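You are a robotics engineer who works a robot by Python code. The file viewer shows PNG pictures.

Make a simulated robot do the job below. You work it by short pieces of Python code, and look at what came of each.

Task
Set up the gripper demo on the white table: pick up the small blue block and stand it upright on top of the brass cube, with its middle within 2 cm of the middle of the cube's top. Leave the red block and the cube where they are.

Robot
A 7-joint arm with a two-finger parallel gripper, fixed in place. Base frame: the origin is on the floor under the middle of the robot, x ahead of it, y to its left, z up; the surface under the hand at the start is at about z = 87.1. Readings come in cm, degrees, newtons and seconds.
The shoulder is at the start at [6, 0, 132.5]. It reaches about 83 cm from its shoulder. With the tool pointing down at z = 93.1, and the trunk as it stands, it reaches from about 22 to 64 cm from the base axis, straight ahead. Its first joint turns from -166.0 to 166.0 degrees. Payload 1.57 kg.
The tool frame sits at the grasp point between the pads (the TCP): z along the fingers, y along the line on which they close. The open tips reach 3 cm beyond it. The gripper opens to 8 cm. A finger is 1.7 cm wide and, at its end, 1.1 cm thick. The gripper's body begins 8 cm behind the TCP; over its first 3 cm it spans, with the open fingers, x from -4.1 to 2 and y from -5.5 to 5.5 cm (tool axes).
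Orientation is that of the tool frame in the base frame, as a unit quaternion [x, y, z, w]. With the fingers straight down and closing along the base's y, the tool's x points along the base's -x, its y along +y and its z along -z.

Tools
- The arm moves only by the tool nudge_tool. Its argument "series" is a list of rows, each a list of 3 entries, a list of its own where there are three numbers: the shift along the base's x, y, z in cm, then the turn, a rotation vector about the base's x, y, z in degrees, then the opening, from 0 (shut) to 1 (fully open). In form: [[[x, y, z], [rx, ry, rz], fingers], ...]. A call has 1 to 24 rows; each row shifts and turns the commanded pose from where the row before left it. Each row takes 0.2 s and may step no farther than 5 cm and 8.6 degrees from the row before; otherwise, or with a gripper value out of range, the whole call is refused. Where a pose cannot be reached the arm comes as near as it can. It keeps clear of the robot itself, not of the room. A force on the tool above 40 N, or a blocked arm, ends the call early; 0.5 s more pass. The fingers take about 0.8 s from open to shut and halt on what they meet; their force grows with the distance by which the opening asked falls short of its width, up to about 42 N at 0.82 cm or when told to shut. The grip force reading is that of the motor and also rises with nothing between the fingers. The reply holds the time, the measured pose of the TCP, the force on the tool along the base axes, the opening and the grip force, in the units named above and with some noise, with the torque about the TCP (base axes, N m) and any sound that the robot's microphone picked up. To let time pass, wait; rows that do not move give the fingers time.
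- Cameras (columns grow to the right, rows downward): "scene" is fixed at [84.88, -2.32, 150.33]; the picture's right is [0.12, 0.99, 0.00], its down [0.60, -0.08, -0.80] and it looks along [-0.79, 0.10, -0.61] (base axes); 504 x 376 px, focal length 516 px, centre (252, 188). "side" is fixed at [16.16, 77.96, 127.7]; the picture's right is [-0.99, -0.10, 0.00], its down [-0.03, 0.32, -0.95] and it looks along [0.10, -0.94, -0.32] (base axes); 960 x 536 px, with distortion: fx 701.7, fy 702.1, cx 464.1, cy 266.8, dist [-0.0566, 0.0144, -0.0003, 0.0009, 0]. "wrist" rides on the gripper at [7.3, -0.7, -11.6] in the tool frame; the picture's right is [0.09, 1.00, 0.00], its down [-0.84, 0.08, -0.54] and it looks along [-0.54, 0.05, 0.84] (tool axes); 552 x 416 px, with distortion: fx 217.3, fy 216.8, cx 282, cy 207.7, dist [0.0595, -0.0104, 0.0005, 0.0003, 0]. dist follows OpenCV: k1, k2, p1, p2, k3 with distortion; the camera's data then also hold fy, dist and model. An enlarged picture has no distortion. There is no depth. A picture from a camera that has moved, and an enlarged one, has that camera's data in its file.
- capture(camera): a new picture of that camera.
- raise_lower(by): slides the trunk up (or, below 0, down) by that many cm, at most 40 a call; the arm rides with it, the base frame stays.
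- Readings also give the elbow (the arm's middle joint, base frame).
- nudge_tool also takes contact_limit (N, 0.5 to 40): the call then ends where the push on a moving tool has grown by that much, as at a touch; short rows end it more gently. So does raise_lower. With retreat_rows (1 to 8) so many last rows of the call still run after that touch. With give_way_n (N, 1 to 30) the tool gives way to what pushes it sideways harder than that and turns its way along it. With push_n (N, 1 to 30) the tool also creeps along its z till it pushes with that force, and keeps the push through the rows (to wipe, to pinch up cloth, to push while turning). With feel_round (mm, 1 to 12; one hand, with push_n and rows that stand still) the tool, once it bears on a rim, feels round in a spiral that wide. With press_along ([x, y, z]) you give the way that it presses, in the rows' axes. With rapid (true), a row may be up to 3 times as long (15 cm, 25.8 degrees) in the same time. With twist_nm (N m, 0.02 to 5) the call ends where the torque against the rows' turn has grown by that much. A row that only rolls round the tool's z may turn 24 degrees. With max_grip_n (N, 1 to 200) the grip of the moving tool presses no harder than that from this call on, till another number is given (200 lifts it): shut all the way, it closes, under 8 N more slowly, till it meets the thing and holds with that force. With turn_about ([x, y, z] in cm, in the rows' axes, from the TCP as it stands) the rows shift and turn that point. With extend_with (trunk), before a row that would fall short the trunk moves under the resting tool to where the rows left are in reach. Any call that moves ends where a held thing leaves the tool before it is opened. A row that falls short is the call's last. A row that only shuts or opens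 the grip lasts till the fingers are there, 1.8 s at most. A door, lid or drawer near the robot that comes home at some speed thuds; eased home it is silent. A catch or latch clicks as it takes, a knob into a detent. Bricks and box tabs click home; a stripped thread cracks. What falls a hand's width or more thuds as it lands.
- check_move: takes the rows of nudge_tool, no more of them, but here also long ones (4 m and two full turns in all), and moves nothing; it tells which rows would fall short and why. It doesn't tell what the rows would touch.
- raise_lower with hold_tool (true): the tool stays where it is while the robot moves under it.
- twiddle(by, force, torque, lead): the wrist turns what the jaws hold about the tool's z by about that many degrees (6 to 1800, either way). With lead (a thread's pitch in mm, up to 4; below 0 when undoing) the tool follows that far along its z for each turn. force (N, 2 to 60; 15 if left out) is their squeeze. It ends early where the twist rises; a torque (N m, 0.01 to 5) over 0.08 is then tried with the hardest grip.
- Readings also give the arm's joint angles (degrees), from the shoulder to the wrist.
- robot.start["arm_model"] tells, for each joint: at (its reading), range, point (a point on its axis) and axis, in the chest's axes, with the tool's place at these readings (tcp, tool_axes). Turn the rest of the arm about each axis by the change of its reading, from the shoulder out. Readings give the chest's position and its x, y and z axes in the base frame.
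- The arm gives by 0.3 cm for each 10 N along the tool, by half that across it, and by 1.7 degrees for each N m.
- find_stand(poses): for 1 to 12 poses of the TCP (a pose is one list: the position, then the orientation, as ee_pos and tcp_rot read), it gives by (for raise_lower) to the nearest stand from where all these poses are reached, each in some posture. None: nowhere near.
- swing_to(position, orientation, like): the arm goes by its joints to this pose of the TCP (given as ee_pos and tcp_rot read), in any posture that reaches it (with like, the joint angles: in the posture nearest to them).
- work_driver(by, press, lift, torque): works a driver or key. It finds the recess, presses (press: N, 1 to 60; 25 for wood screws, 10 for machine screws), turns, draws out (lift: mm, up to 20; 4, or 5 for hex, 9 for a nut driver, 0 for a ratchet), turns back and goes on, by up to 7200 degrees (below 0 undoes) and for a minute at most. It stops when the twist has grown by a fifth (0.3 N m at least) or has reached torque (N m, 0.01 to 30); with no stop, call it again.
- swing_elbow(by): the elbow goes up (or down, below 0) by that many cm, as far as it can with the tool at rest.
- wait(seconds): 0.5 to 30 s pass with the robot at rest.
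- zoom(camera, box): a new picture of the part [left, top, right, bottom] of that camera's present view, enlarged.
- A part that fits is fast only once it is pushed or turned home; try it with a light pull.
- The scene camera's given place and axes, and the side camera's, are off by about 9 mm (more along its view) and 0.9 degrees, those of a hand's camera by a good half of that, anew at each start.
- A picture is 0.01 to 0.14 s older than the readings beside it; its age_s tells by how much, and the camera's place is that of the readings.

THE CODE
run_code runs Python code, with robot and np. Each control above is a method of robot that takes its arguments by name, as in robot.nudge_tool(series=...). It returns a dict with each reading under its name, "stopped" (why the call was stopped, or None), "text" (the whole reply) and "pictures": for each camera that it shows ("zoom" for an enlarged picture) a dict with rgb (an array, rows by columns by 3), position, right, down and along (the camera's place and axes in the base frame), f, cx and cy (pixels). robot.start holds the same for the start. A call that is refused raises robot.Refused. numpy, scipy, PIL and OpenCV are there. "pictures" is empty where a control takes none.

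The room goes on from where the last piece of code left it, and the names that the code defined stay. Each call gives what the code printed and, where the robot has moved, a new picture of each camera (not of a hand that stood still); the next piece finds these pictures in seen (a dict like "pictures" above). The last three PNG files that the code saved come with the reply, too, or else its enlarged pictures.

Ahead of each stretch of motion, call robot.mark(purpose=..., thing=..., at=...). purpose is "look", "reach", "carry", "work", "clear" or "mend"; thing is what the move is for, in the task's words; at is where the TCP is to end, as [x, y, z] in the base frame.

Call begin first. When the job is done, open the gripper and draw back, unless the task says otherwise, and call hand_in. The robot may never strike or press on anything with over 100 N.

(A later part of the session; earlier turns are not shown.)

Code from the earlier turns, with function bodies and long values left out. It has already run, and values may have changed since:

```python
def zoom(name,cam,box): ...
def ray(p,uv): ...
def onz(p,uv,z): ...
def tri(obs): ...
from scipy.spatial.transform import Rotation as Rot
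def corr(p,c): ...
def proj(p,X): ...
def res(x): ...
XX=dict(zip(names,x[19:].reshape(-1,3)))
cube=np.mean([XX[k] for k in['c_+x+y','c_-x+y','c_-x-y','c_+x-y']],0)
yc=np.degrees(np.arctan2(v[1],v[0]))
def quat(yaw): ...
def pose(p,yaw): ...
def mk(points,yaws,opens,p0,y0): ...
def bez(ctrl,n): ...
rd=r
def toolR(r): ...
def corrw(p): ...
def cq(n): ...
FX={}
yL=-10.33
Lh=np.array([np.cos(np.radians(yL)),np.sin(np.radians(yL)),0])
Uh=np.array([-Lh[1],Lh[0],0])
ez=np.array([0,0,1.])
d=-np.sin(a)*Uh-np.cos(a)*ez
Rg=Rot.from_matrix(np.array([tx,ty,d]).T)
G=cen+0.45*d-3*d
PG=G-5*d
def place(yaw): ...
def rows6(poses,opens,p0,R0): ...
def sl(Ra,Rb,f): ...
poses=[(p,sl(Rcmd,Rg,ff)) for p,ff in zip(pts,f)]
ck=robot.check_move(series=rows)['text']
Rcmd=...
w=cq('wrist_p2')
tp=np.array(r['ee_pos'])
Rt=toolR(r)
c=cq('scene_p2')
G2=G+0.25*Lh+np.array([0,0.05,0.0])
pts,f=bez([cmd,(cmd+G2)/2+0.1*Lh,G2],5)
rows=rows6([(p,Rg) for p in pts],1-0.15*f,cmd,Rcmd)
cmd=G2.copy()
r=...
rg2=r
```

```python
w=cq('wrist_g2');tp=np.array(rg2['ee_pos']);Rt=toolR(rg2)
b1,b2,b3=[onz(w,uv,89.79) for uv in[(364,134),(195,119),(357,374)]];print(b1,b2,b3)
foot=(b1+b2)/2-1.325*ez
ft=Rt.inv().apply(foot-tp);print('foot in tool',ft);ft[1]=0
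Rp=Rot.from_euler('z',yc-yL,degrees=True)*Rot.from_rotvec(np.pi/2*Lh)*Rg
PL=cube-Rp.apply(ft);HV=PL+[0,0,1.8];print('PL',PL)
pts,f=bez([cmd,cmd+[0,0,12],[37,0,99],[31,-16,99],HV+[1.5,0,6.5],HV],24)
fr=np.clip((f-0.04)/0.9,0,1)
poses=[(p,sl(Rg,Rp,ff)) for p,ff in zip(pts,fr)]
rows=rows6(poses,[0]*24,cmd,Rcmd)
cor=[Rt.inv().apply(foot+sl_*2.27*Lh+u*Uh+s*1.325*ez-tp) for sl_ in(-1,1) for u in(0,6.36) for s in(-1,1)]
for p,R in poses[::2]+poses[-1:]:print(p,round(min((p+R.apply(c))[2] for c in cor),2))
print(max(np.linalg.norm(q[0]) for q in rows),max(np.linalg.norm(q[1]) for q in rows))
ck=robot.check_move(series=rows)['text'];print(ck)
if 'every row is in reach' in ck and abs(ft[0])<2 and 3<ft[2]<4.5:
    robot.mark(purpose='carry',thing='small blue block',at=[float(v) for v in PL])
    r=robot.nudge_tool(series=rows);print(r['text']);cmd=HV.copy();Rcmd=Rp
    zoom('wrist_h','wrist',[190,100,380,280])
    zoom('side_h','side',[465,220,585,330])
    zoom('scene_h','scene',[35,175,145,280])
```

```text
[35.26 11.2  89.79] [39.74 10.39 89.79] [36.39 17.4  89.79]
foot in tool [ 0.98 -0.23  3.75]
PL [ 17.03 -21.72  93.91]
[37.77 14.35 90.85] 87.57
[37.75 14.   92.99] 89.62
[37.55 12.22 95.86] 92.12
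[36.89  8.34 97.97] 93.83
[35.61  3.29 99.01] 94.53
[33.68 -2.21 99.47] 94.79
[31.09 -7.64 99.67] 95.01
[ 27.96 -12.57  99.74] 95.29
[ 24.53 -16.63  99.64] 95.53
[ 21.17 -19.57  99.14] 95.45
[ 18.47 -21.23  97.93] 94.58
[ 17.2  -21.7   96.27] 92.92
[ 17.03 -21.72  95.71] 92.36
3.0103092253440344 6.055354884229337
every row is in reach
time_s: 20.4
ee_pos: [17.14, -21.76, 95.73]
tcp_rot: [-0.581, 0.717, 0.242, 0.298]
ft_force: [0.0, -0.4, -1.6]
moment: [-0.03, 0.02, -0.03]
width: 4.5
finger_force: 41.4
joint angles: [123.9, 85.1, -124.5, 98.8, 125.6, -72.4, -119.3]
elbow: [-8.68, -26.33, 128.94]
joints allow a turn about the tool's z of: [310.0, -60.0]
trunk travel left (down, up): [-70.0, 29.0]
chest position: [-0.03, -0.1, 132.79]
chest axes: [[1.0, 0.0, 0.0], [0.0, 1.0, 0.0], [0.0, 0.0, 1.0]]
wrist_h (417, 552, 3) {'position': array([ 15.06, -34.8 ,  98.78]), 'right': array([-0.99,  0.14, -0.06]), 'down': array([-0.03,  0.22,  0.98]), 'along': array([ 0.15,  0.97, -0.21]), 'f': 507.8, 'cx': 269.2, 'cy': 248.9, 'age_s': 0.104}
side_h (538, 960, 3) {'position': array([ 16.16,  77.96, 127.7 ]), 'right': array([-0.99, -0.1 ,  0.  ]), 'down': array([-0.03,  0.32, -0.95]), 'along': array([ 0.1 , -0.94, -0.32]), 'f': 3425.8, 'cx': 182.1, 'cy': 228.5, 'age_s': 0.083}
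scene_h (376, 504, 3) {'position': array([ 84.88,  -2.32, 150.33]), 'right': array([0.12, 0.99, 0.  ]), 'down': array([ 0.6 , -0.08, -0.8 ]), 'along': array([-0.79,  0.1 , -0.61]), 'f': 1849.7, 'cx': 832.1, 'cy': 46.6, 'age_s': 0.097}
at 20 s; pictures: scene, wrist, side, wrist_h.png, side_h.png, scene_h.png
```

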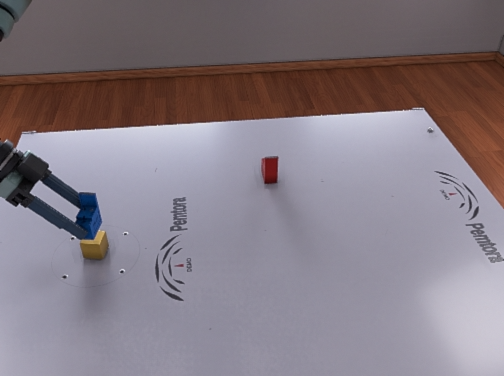

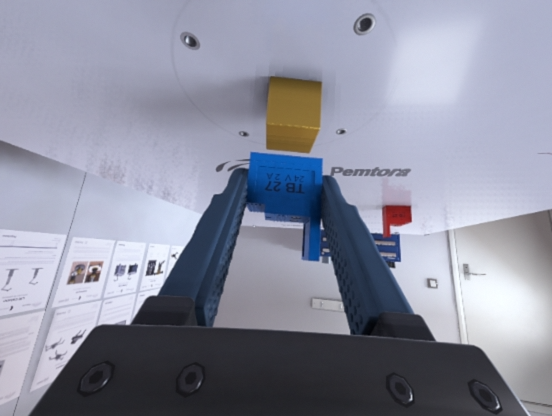

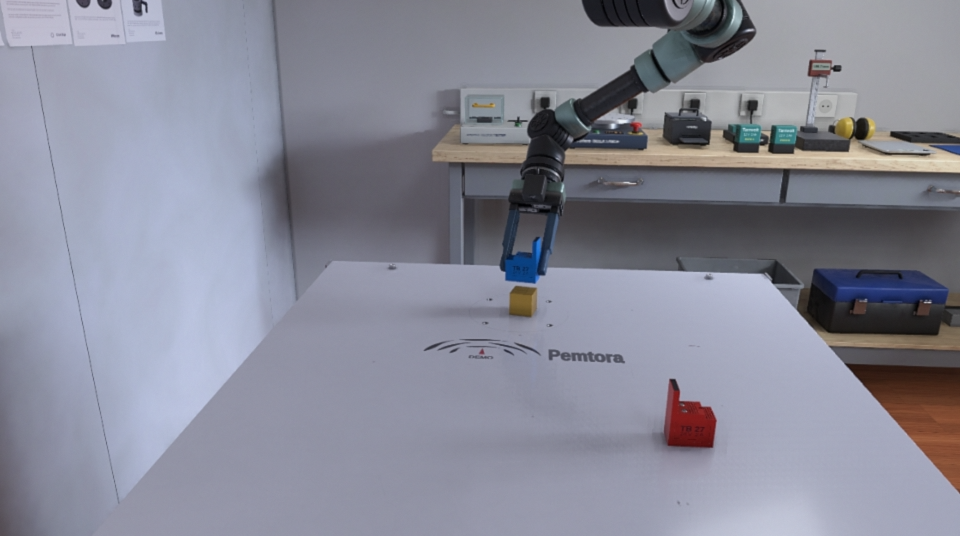

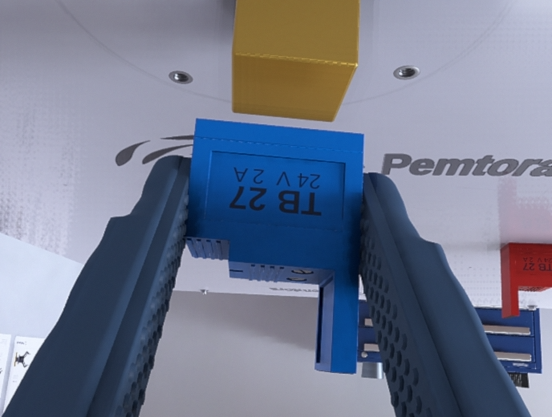

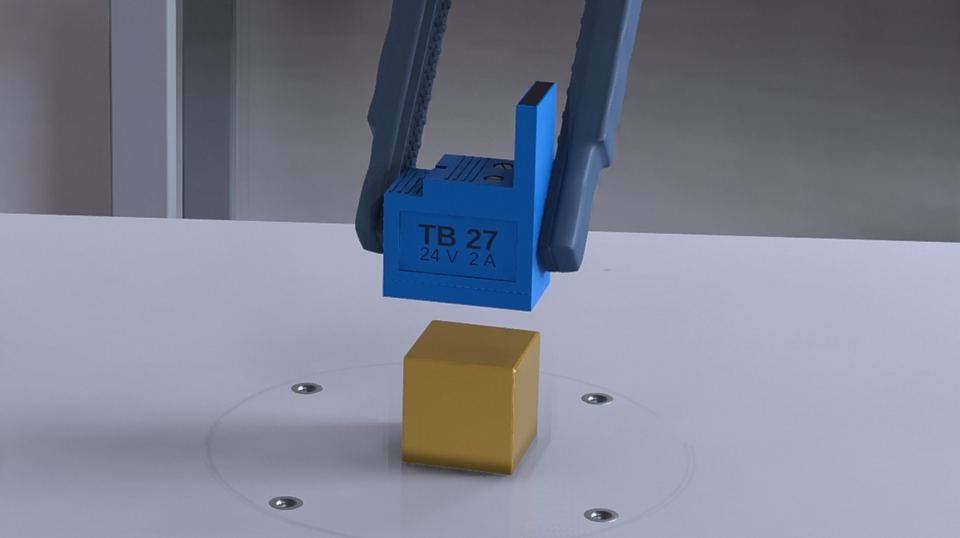

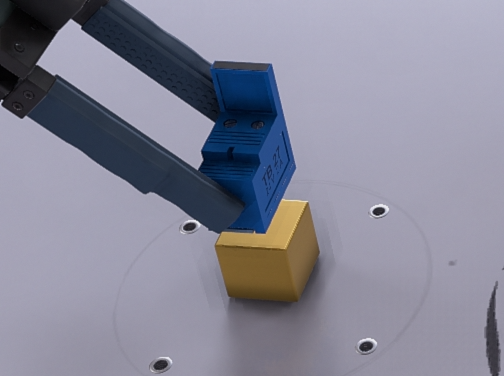

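```python
H={'bf+':dict(side_h=(383,296),scene_h=(266,233)),'bb+':dict(side_h=(531,311),scene_h=(296,166)),
   'pb+':dict(side_h=(536,106),scene_h=(272,63)),'pb-':dict(side_h=(556,83),scene_h=(214,61)),'lf+':dict(side_h=(384,192),scene_h=(252,179))}
HX={}
for k,v in H.items():
    X,e=tri([(cq(n),uv) for n,uv in v.items()]);HX[k]=X;print(k,X,np.array(e))
up=HX['pb+']-HX['bb+'];wd=HX['pb-']-HX['pb+'];ln=HX['bf+']-HX['bb+']
print(up,wd,ln,np.degrees(np.arctan2(ln[1],ln[0])))
fc=(HX['bf+']+HX['bb+'])/2+wd/2;print('foot',fc,'cube',cube,fc-cube)
```

```text
bf+ [ 20.15 -19.02  92.33] [0.01 0.01]
bb+ [ 15.7  -18.09  92.37] [0.04 0.04]
pb+ [ 15.77 -18.11  98.69] [0. 0.]
pb- [ 15.19 -20.77  98.62] [0. 0.]
lf+ [ 20.17 -19.05  95.63] [0.03 0.03]
[ 0.07 -0.02  6.33] [-0.58 -2.66 -0.07] [ 4.45 -0.93 -0.04] -11.8126539402911
foot [ 17.64 -19.89  92.31] cube [ 17.44 -19.81  90.57] [ 0.19 -0.08  1.74]
at 20 s; pictures: none, as the robot has not moved
```

```python
rows=[[[-0.15,0.07,-0.6],[0,0,0],0],[[-0.04,0.01,-0.5],[0,0,0],0],[[0,0,-0.35],[0,0,0],0]]+[[[0,0,-0.15],[0,0,0],0]]*5
robot.mark(purpose='carry',thing='small blue block',at=[float(v) for v in cmd+[-0.19,0.08,-1.75]])
r=robot.nudge_tool(series=rows,contact_limit=3);print(r['text'])
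zoom('wrist_t','wrist',[190,100,380,280])
zoom('side_t','side',[475,235,575,325])
zoom('scene_t','scene',[45,185,135,275])
```

```text
time_s: 22.1
ee_pos: [16.8, -21.61, 94.05]
tcp_rot: [-0.581, 0.719, 0.24, 0.297]
ft_force: [0.5, 0.3, 1.1]
moment: [-0.04, -0.02, -0.03]
width: 4.5
finger_force: 41.3
joint angles: [123.9, 83.0, -125.7, 97.0, 124.0, -71.9, -120.4]
elbow: [-8.11, -25.95, 127.18]
joints allow a turn about the tool's z of: [310.0, -60.0]
trunk travel left (down, up): [-70.3, 28.7]
chest position: [-0.03, -0.1, 132.79]
chest axes: [[1.0, 0.0, 0.0], [0.0, 1.0, 0.0], [0.0, 0.0, 1.0]]
stopped in row 6: the force on the tool changed by as much as was asked; the commanded pose now lies on the row's line, as far along as the tool got
wrist_t (417, 552, 3) {'position': array([ 14.76, -34.79,  97.06]), 'right': array([-0.99,  0.15, -0.07]), 'down': array([-0.03,  0.22,  0.97]), 'along': array([ 0.16,  0.96, -0.21]), 'f': 507.8, 'cx': 269.2, 'cy': 248.9, 'age_s': 0.107}
side_t (538, 960, 3) {'position': array([ 16.16,  77.96, 127.7 ]), 'right': array([-0.99, -0.1 ,  0.  ]), 'down': array([-0.03,  0.32, -0.95]), 'along': array([ 0.1 , -0.94, -0.32]), 'f': 4190.8, 'cx': 115.7, 'cy': 189.7, 'age_s': 0.086}
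scene_t (376, 504, 3) {'position': array([ 84.88,  -2.32, 150.33]), 'right': array([0.12, 0.99, 0.  ]), 'down': array([ 0.6 , -0.08, -0.8 ]), 'along': array([-0.79,  0.1 , -0.61]), 'f': 2157.9, 'cx': 928.8, 'cy': 12.5, 'age_s': 0.1}
at 22 s; pictures: scene, wrist, side, wrist_t.png, side_t.png, scene_t.png
```

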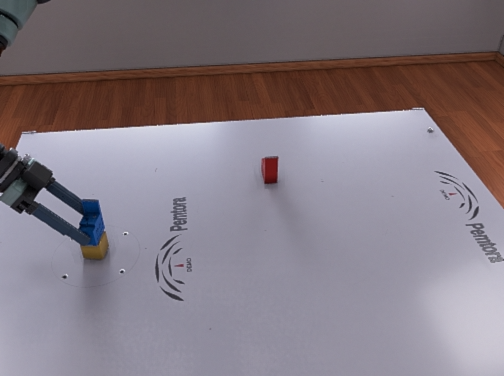

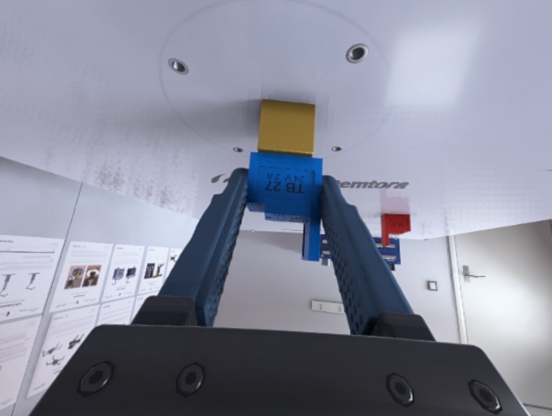

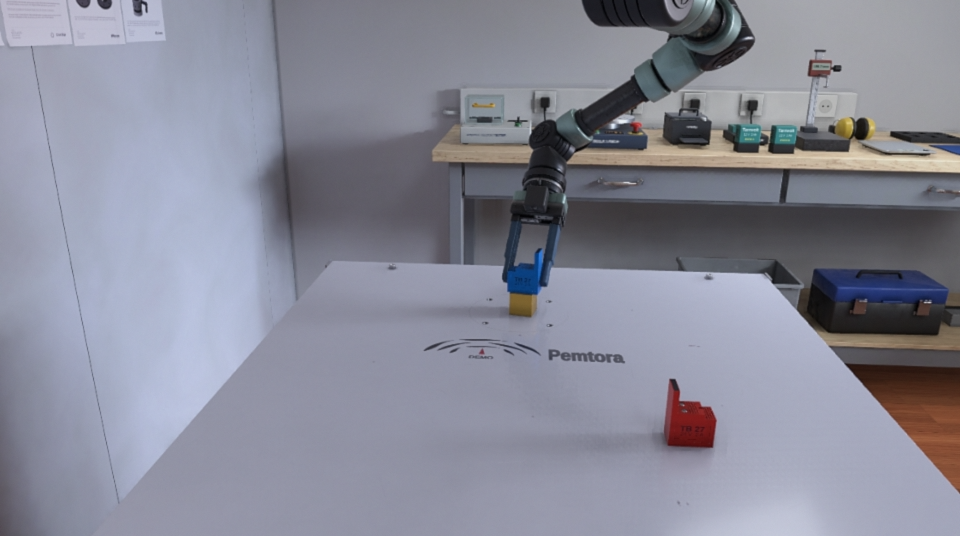

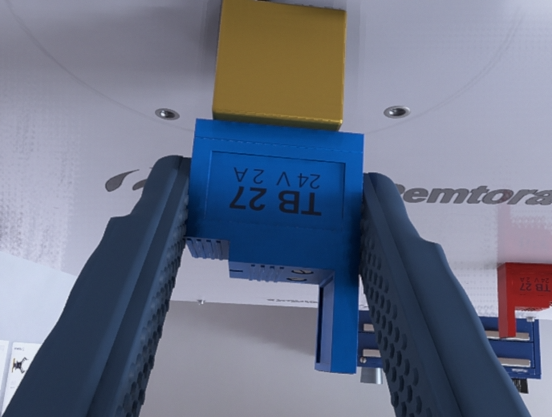

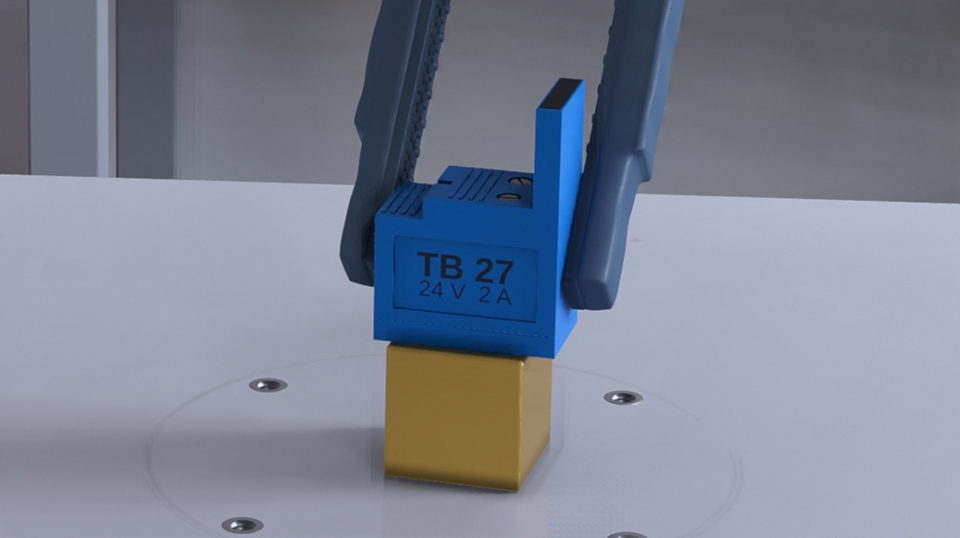

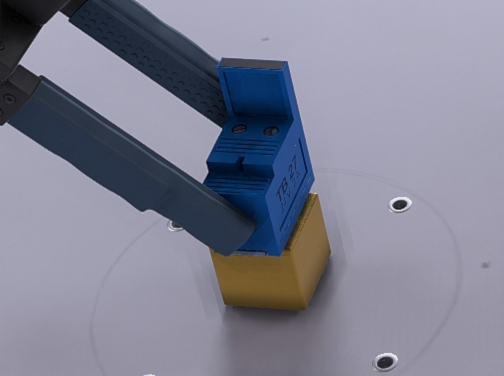

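```python
dp=Rp.apply([0,0,1]);p0=np.array(r['ee_pos']);end=p0-11*dp+[0,0,3]
pts,f=bez([p0,p0-7*dp,end],8)
rows=[[[0,0,0],[0,0,0],0.66],[[0,0,0],[0,0,0],0.9]]+rows6([(p,Rp) for p in pts],[1]*8,p0,Rp)
ck=robot.check_move(series=rows)['text'];print(ck)
if 'every row is in reach' in ck:
    robot.mark(purpose='clear',thing='small blue block',at=[float(v) for v in end])
    r=robot.nudge_tool(series=rows);print(r['text'])
    zoom('side_e','side',[475,235,575,325])
    zoom('scene_e','scene',[45,185,135,275])
    zoom('side_rede','side',[640,365,740,460])
```

```text
every row is in reach
time_s: 24.9
ee_pos: [15.3, -29.17, 104.83]
tcp_rot: [-0.581, 0.719, 0.24, 0.297]
ft_force: [-0.2, 1.0, -0.3]
moment: [0.02, -0.02, 0.0]
width: 7.99
finger_force: 0.1
joint angles: [124.2, 91.7, -114.4, 89.6, 132.5, -87.9, -123.1]
elbow: [-8.67, -26.42, 132.87]
joints allow a turn about the tool's z of: [310.0, -60.0]
trunk travel left (down, up): [-70.3, 28.7]
chest position: [-0.07, -0.02, 133.6]
chest axes: [[1.0, 0.0, 0.0], [0.0, 1.0, 0.0], [0.0, 0.0, 1.0]]
side_e (538, 960, 3) {'position': array([ 16.16,  77.96, 127.7 ]), 'right': array([-0.99, -0.1 ,  0.  ]), 'down': array([-0.03,  0.32, -0.95]), 'along': array([ 0.1 , -0.94, -0.32]), 'f': 4190.8, 'cx': 115.7, 'cy': 189.7, 'age_s': 0.08}
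scene_e (376, 504, 3) {'position': array([ 84.88,  -2.32, 150.33]), 'right': array([0.12, 0.99, 0.  ]), 'down': array([ 0.6 , -0.08, -0.8 ]), 'along': array([-0.79,  0.1 , -0.61]), 'f': 2157.9, 'cx': 928.8, 'cy': 12.5, 'age_s': 0.094}
side_rede (538, 960, 3) {'position': array([ 16.16,  77.96, 127.7 ]), 'right': array([-0.99, -0.1 ,  0.  ]), 'down': array([-0.03,  0.32, -0.95]), 'along': array([ 0.1 , -0.94, -0.32]), 'f': 3893.5, 'cx': -784.3, 'cy': -547.2, 'age_s': 0.08}
at 25 s; pictures: scene, wrist, side, side_e.png, scene_e.png, side_rede.png
```

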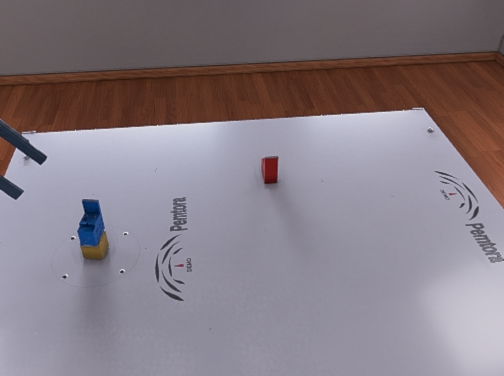

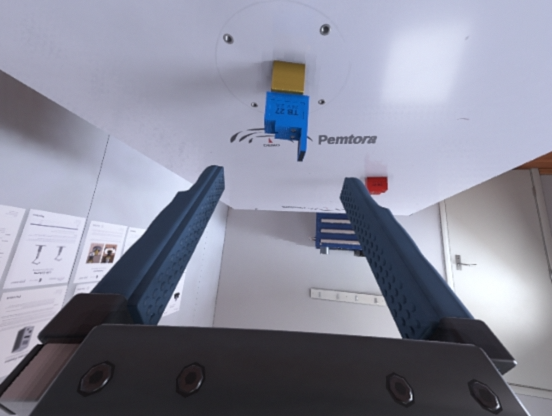

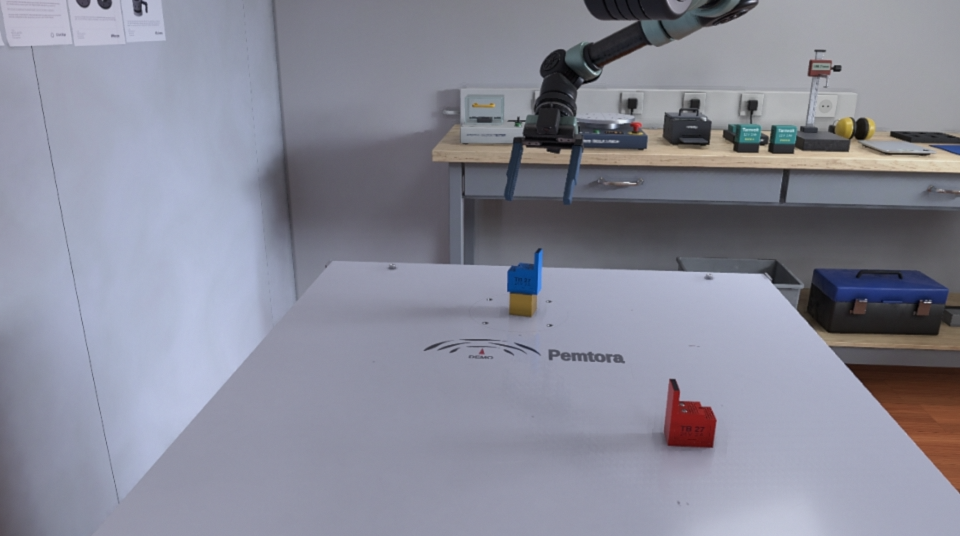

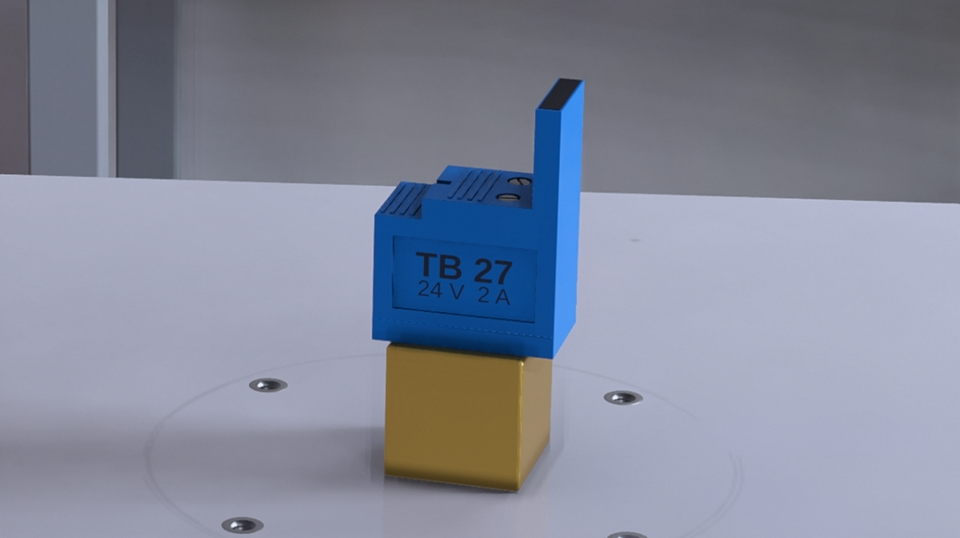

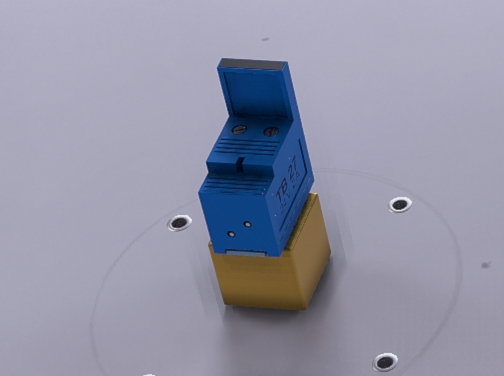

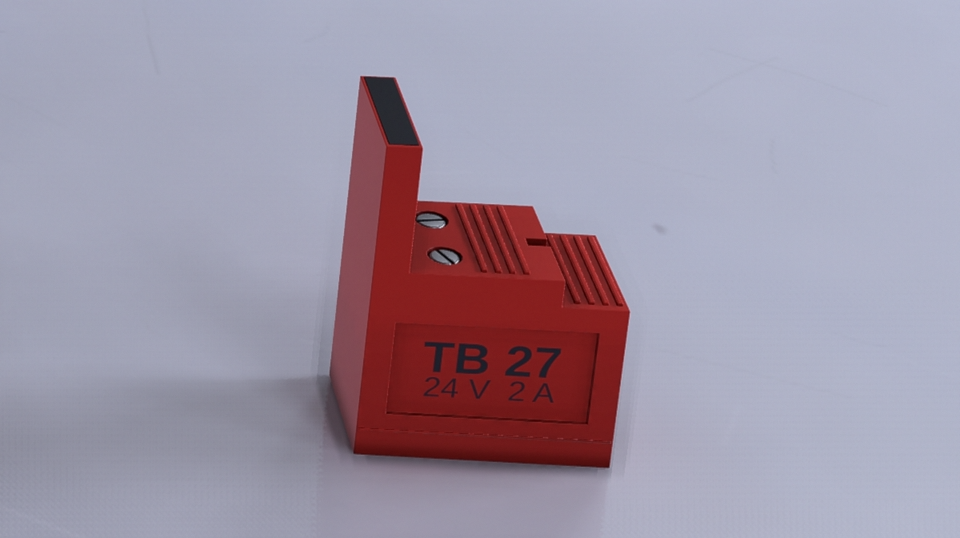

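```python
E={'bf+':dict(side_e=(372,339),scene_e=(280,256)),'bb+':dict(side_e=(553,359),scene_e=(314,179)),
   'pb+':dict(side_e=(561,110),scene_e=(288,62)),'pb-':dict(side_e=(584,80),scene_e=(221,58)),'cb':dict(side_e=(385,476),scene_e=(305,310))}
EX={k:tri([(cq(n),uv) for n,uv in v.items()])[0] for k,v in E.items()}
fc=(EX['bf+']+EX['bb+'])/2+(EX['pb-']-EX['pb+'])/2;up=EX['pb+']-EX['bb+']
print('offset from cube top middle',fc-cube,'tilt',np.degrees(np.arccos(up[2]/np.linalg.norm(up))),'cube corner moved',EX['cb']-XX['cb_+x+y'])
```

```text
offset from cube top middle [-0.1   0.04  0.04] tilt 0.3888858081980535 cube corner moved [-0.03 -0.02 -0.02]
at 25 s; pictures: none, as the robot has not moved
```

Request:
hand_in()

```text
Handed in.
```

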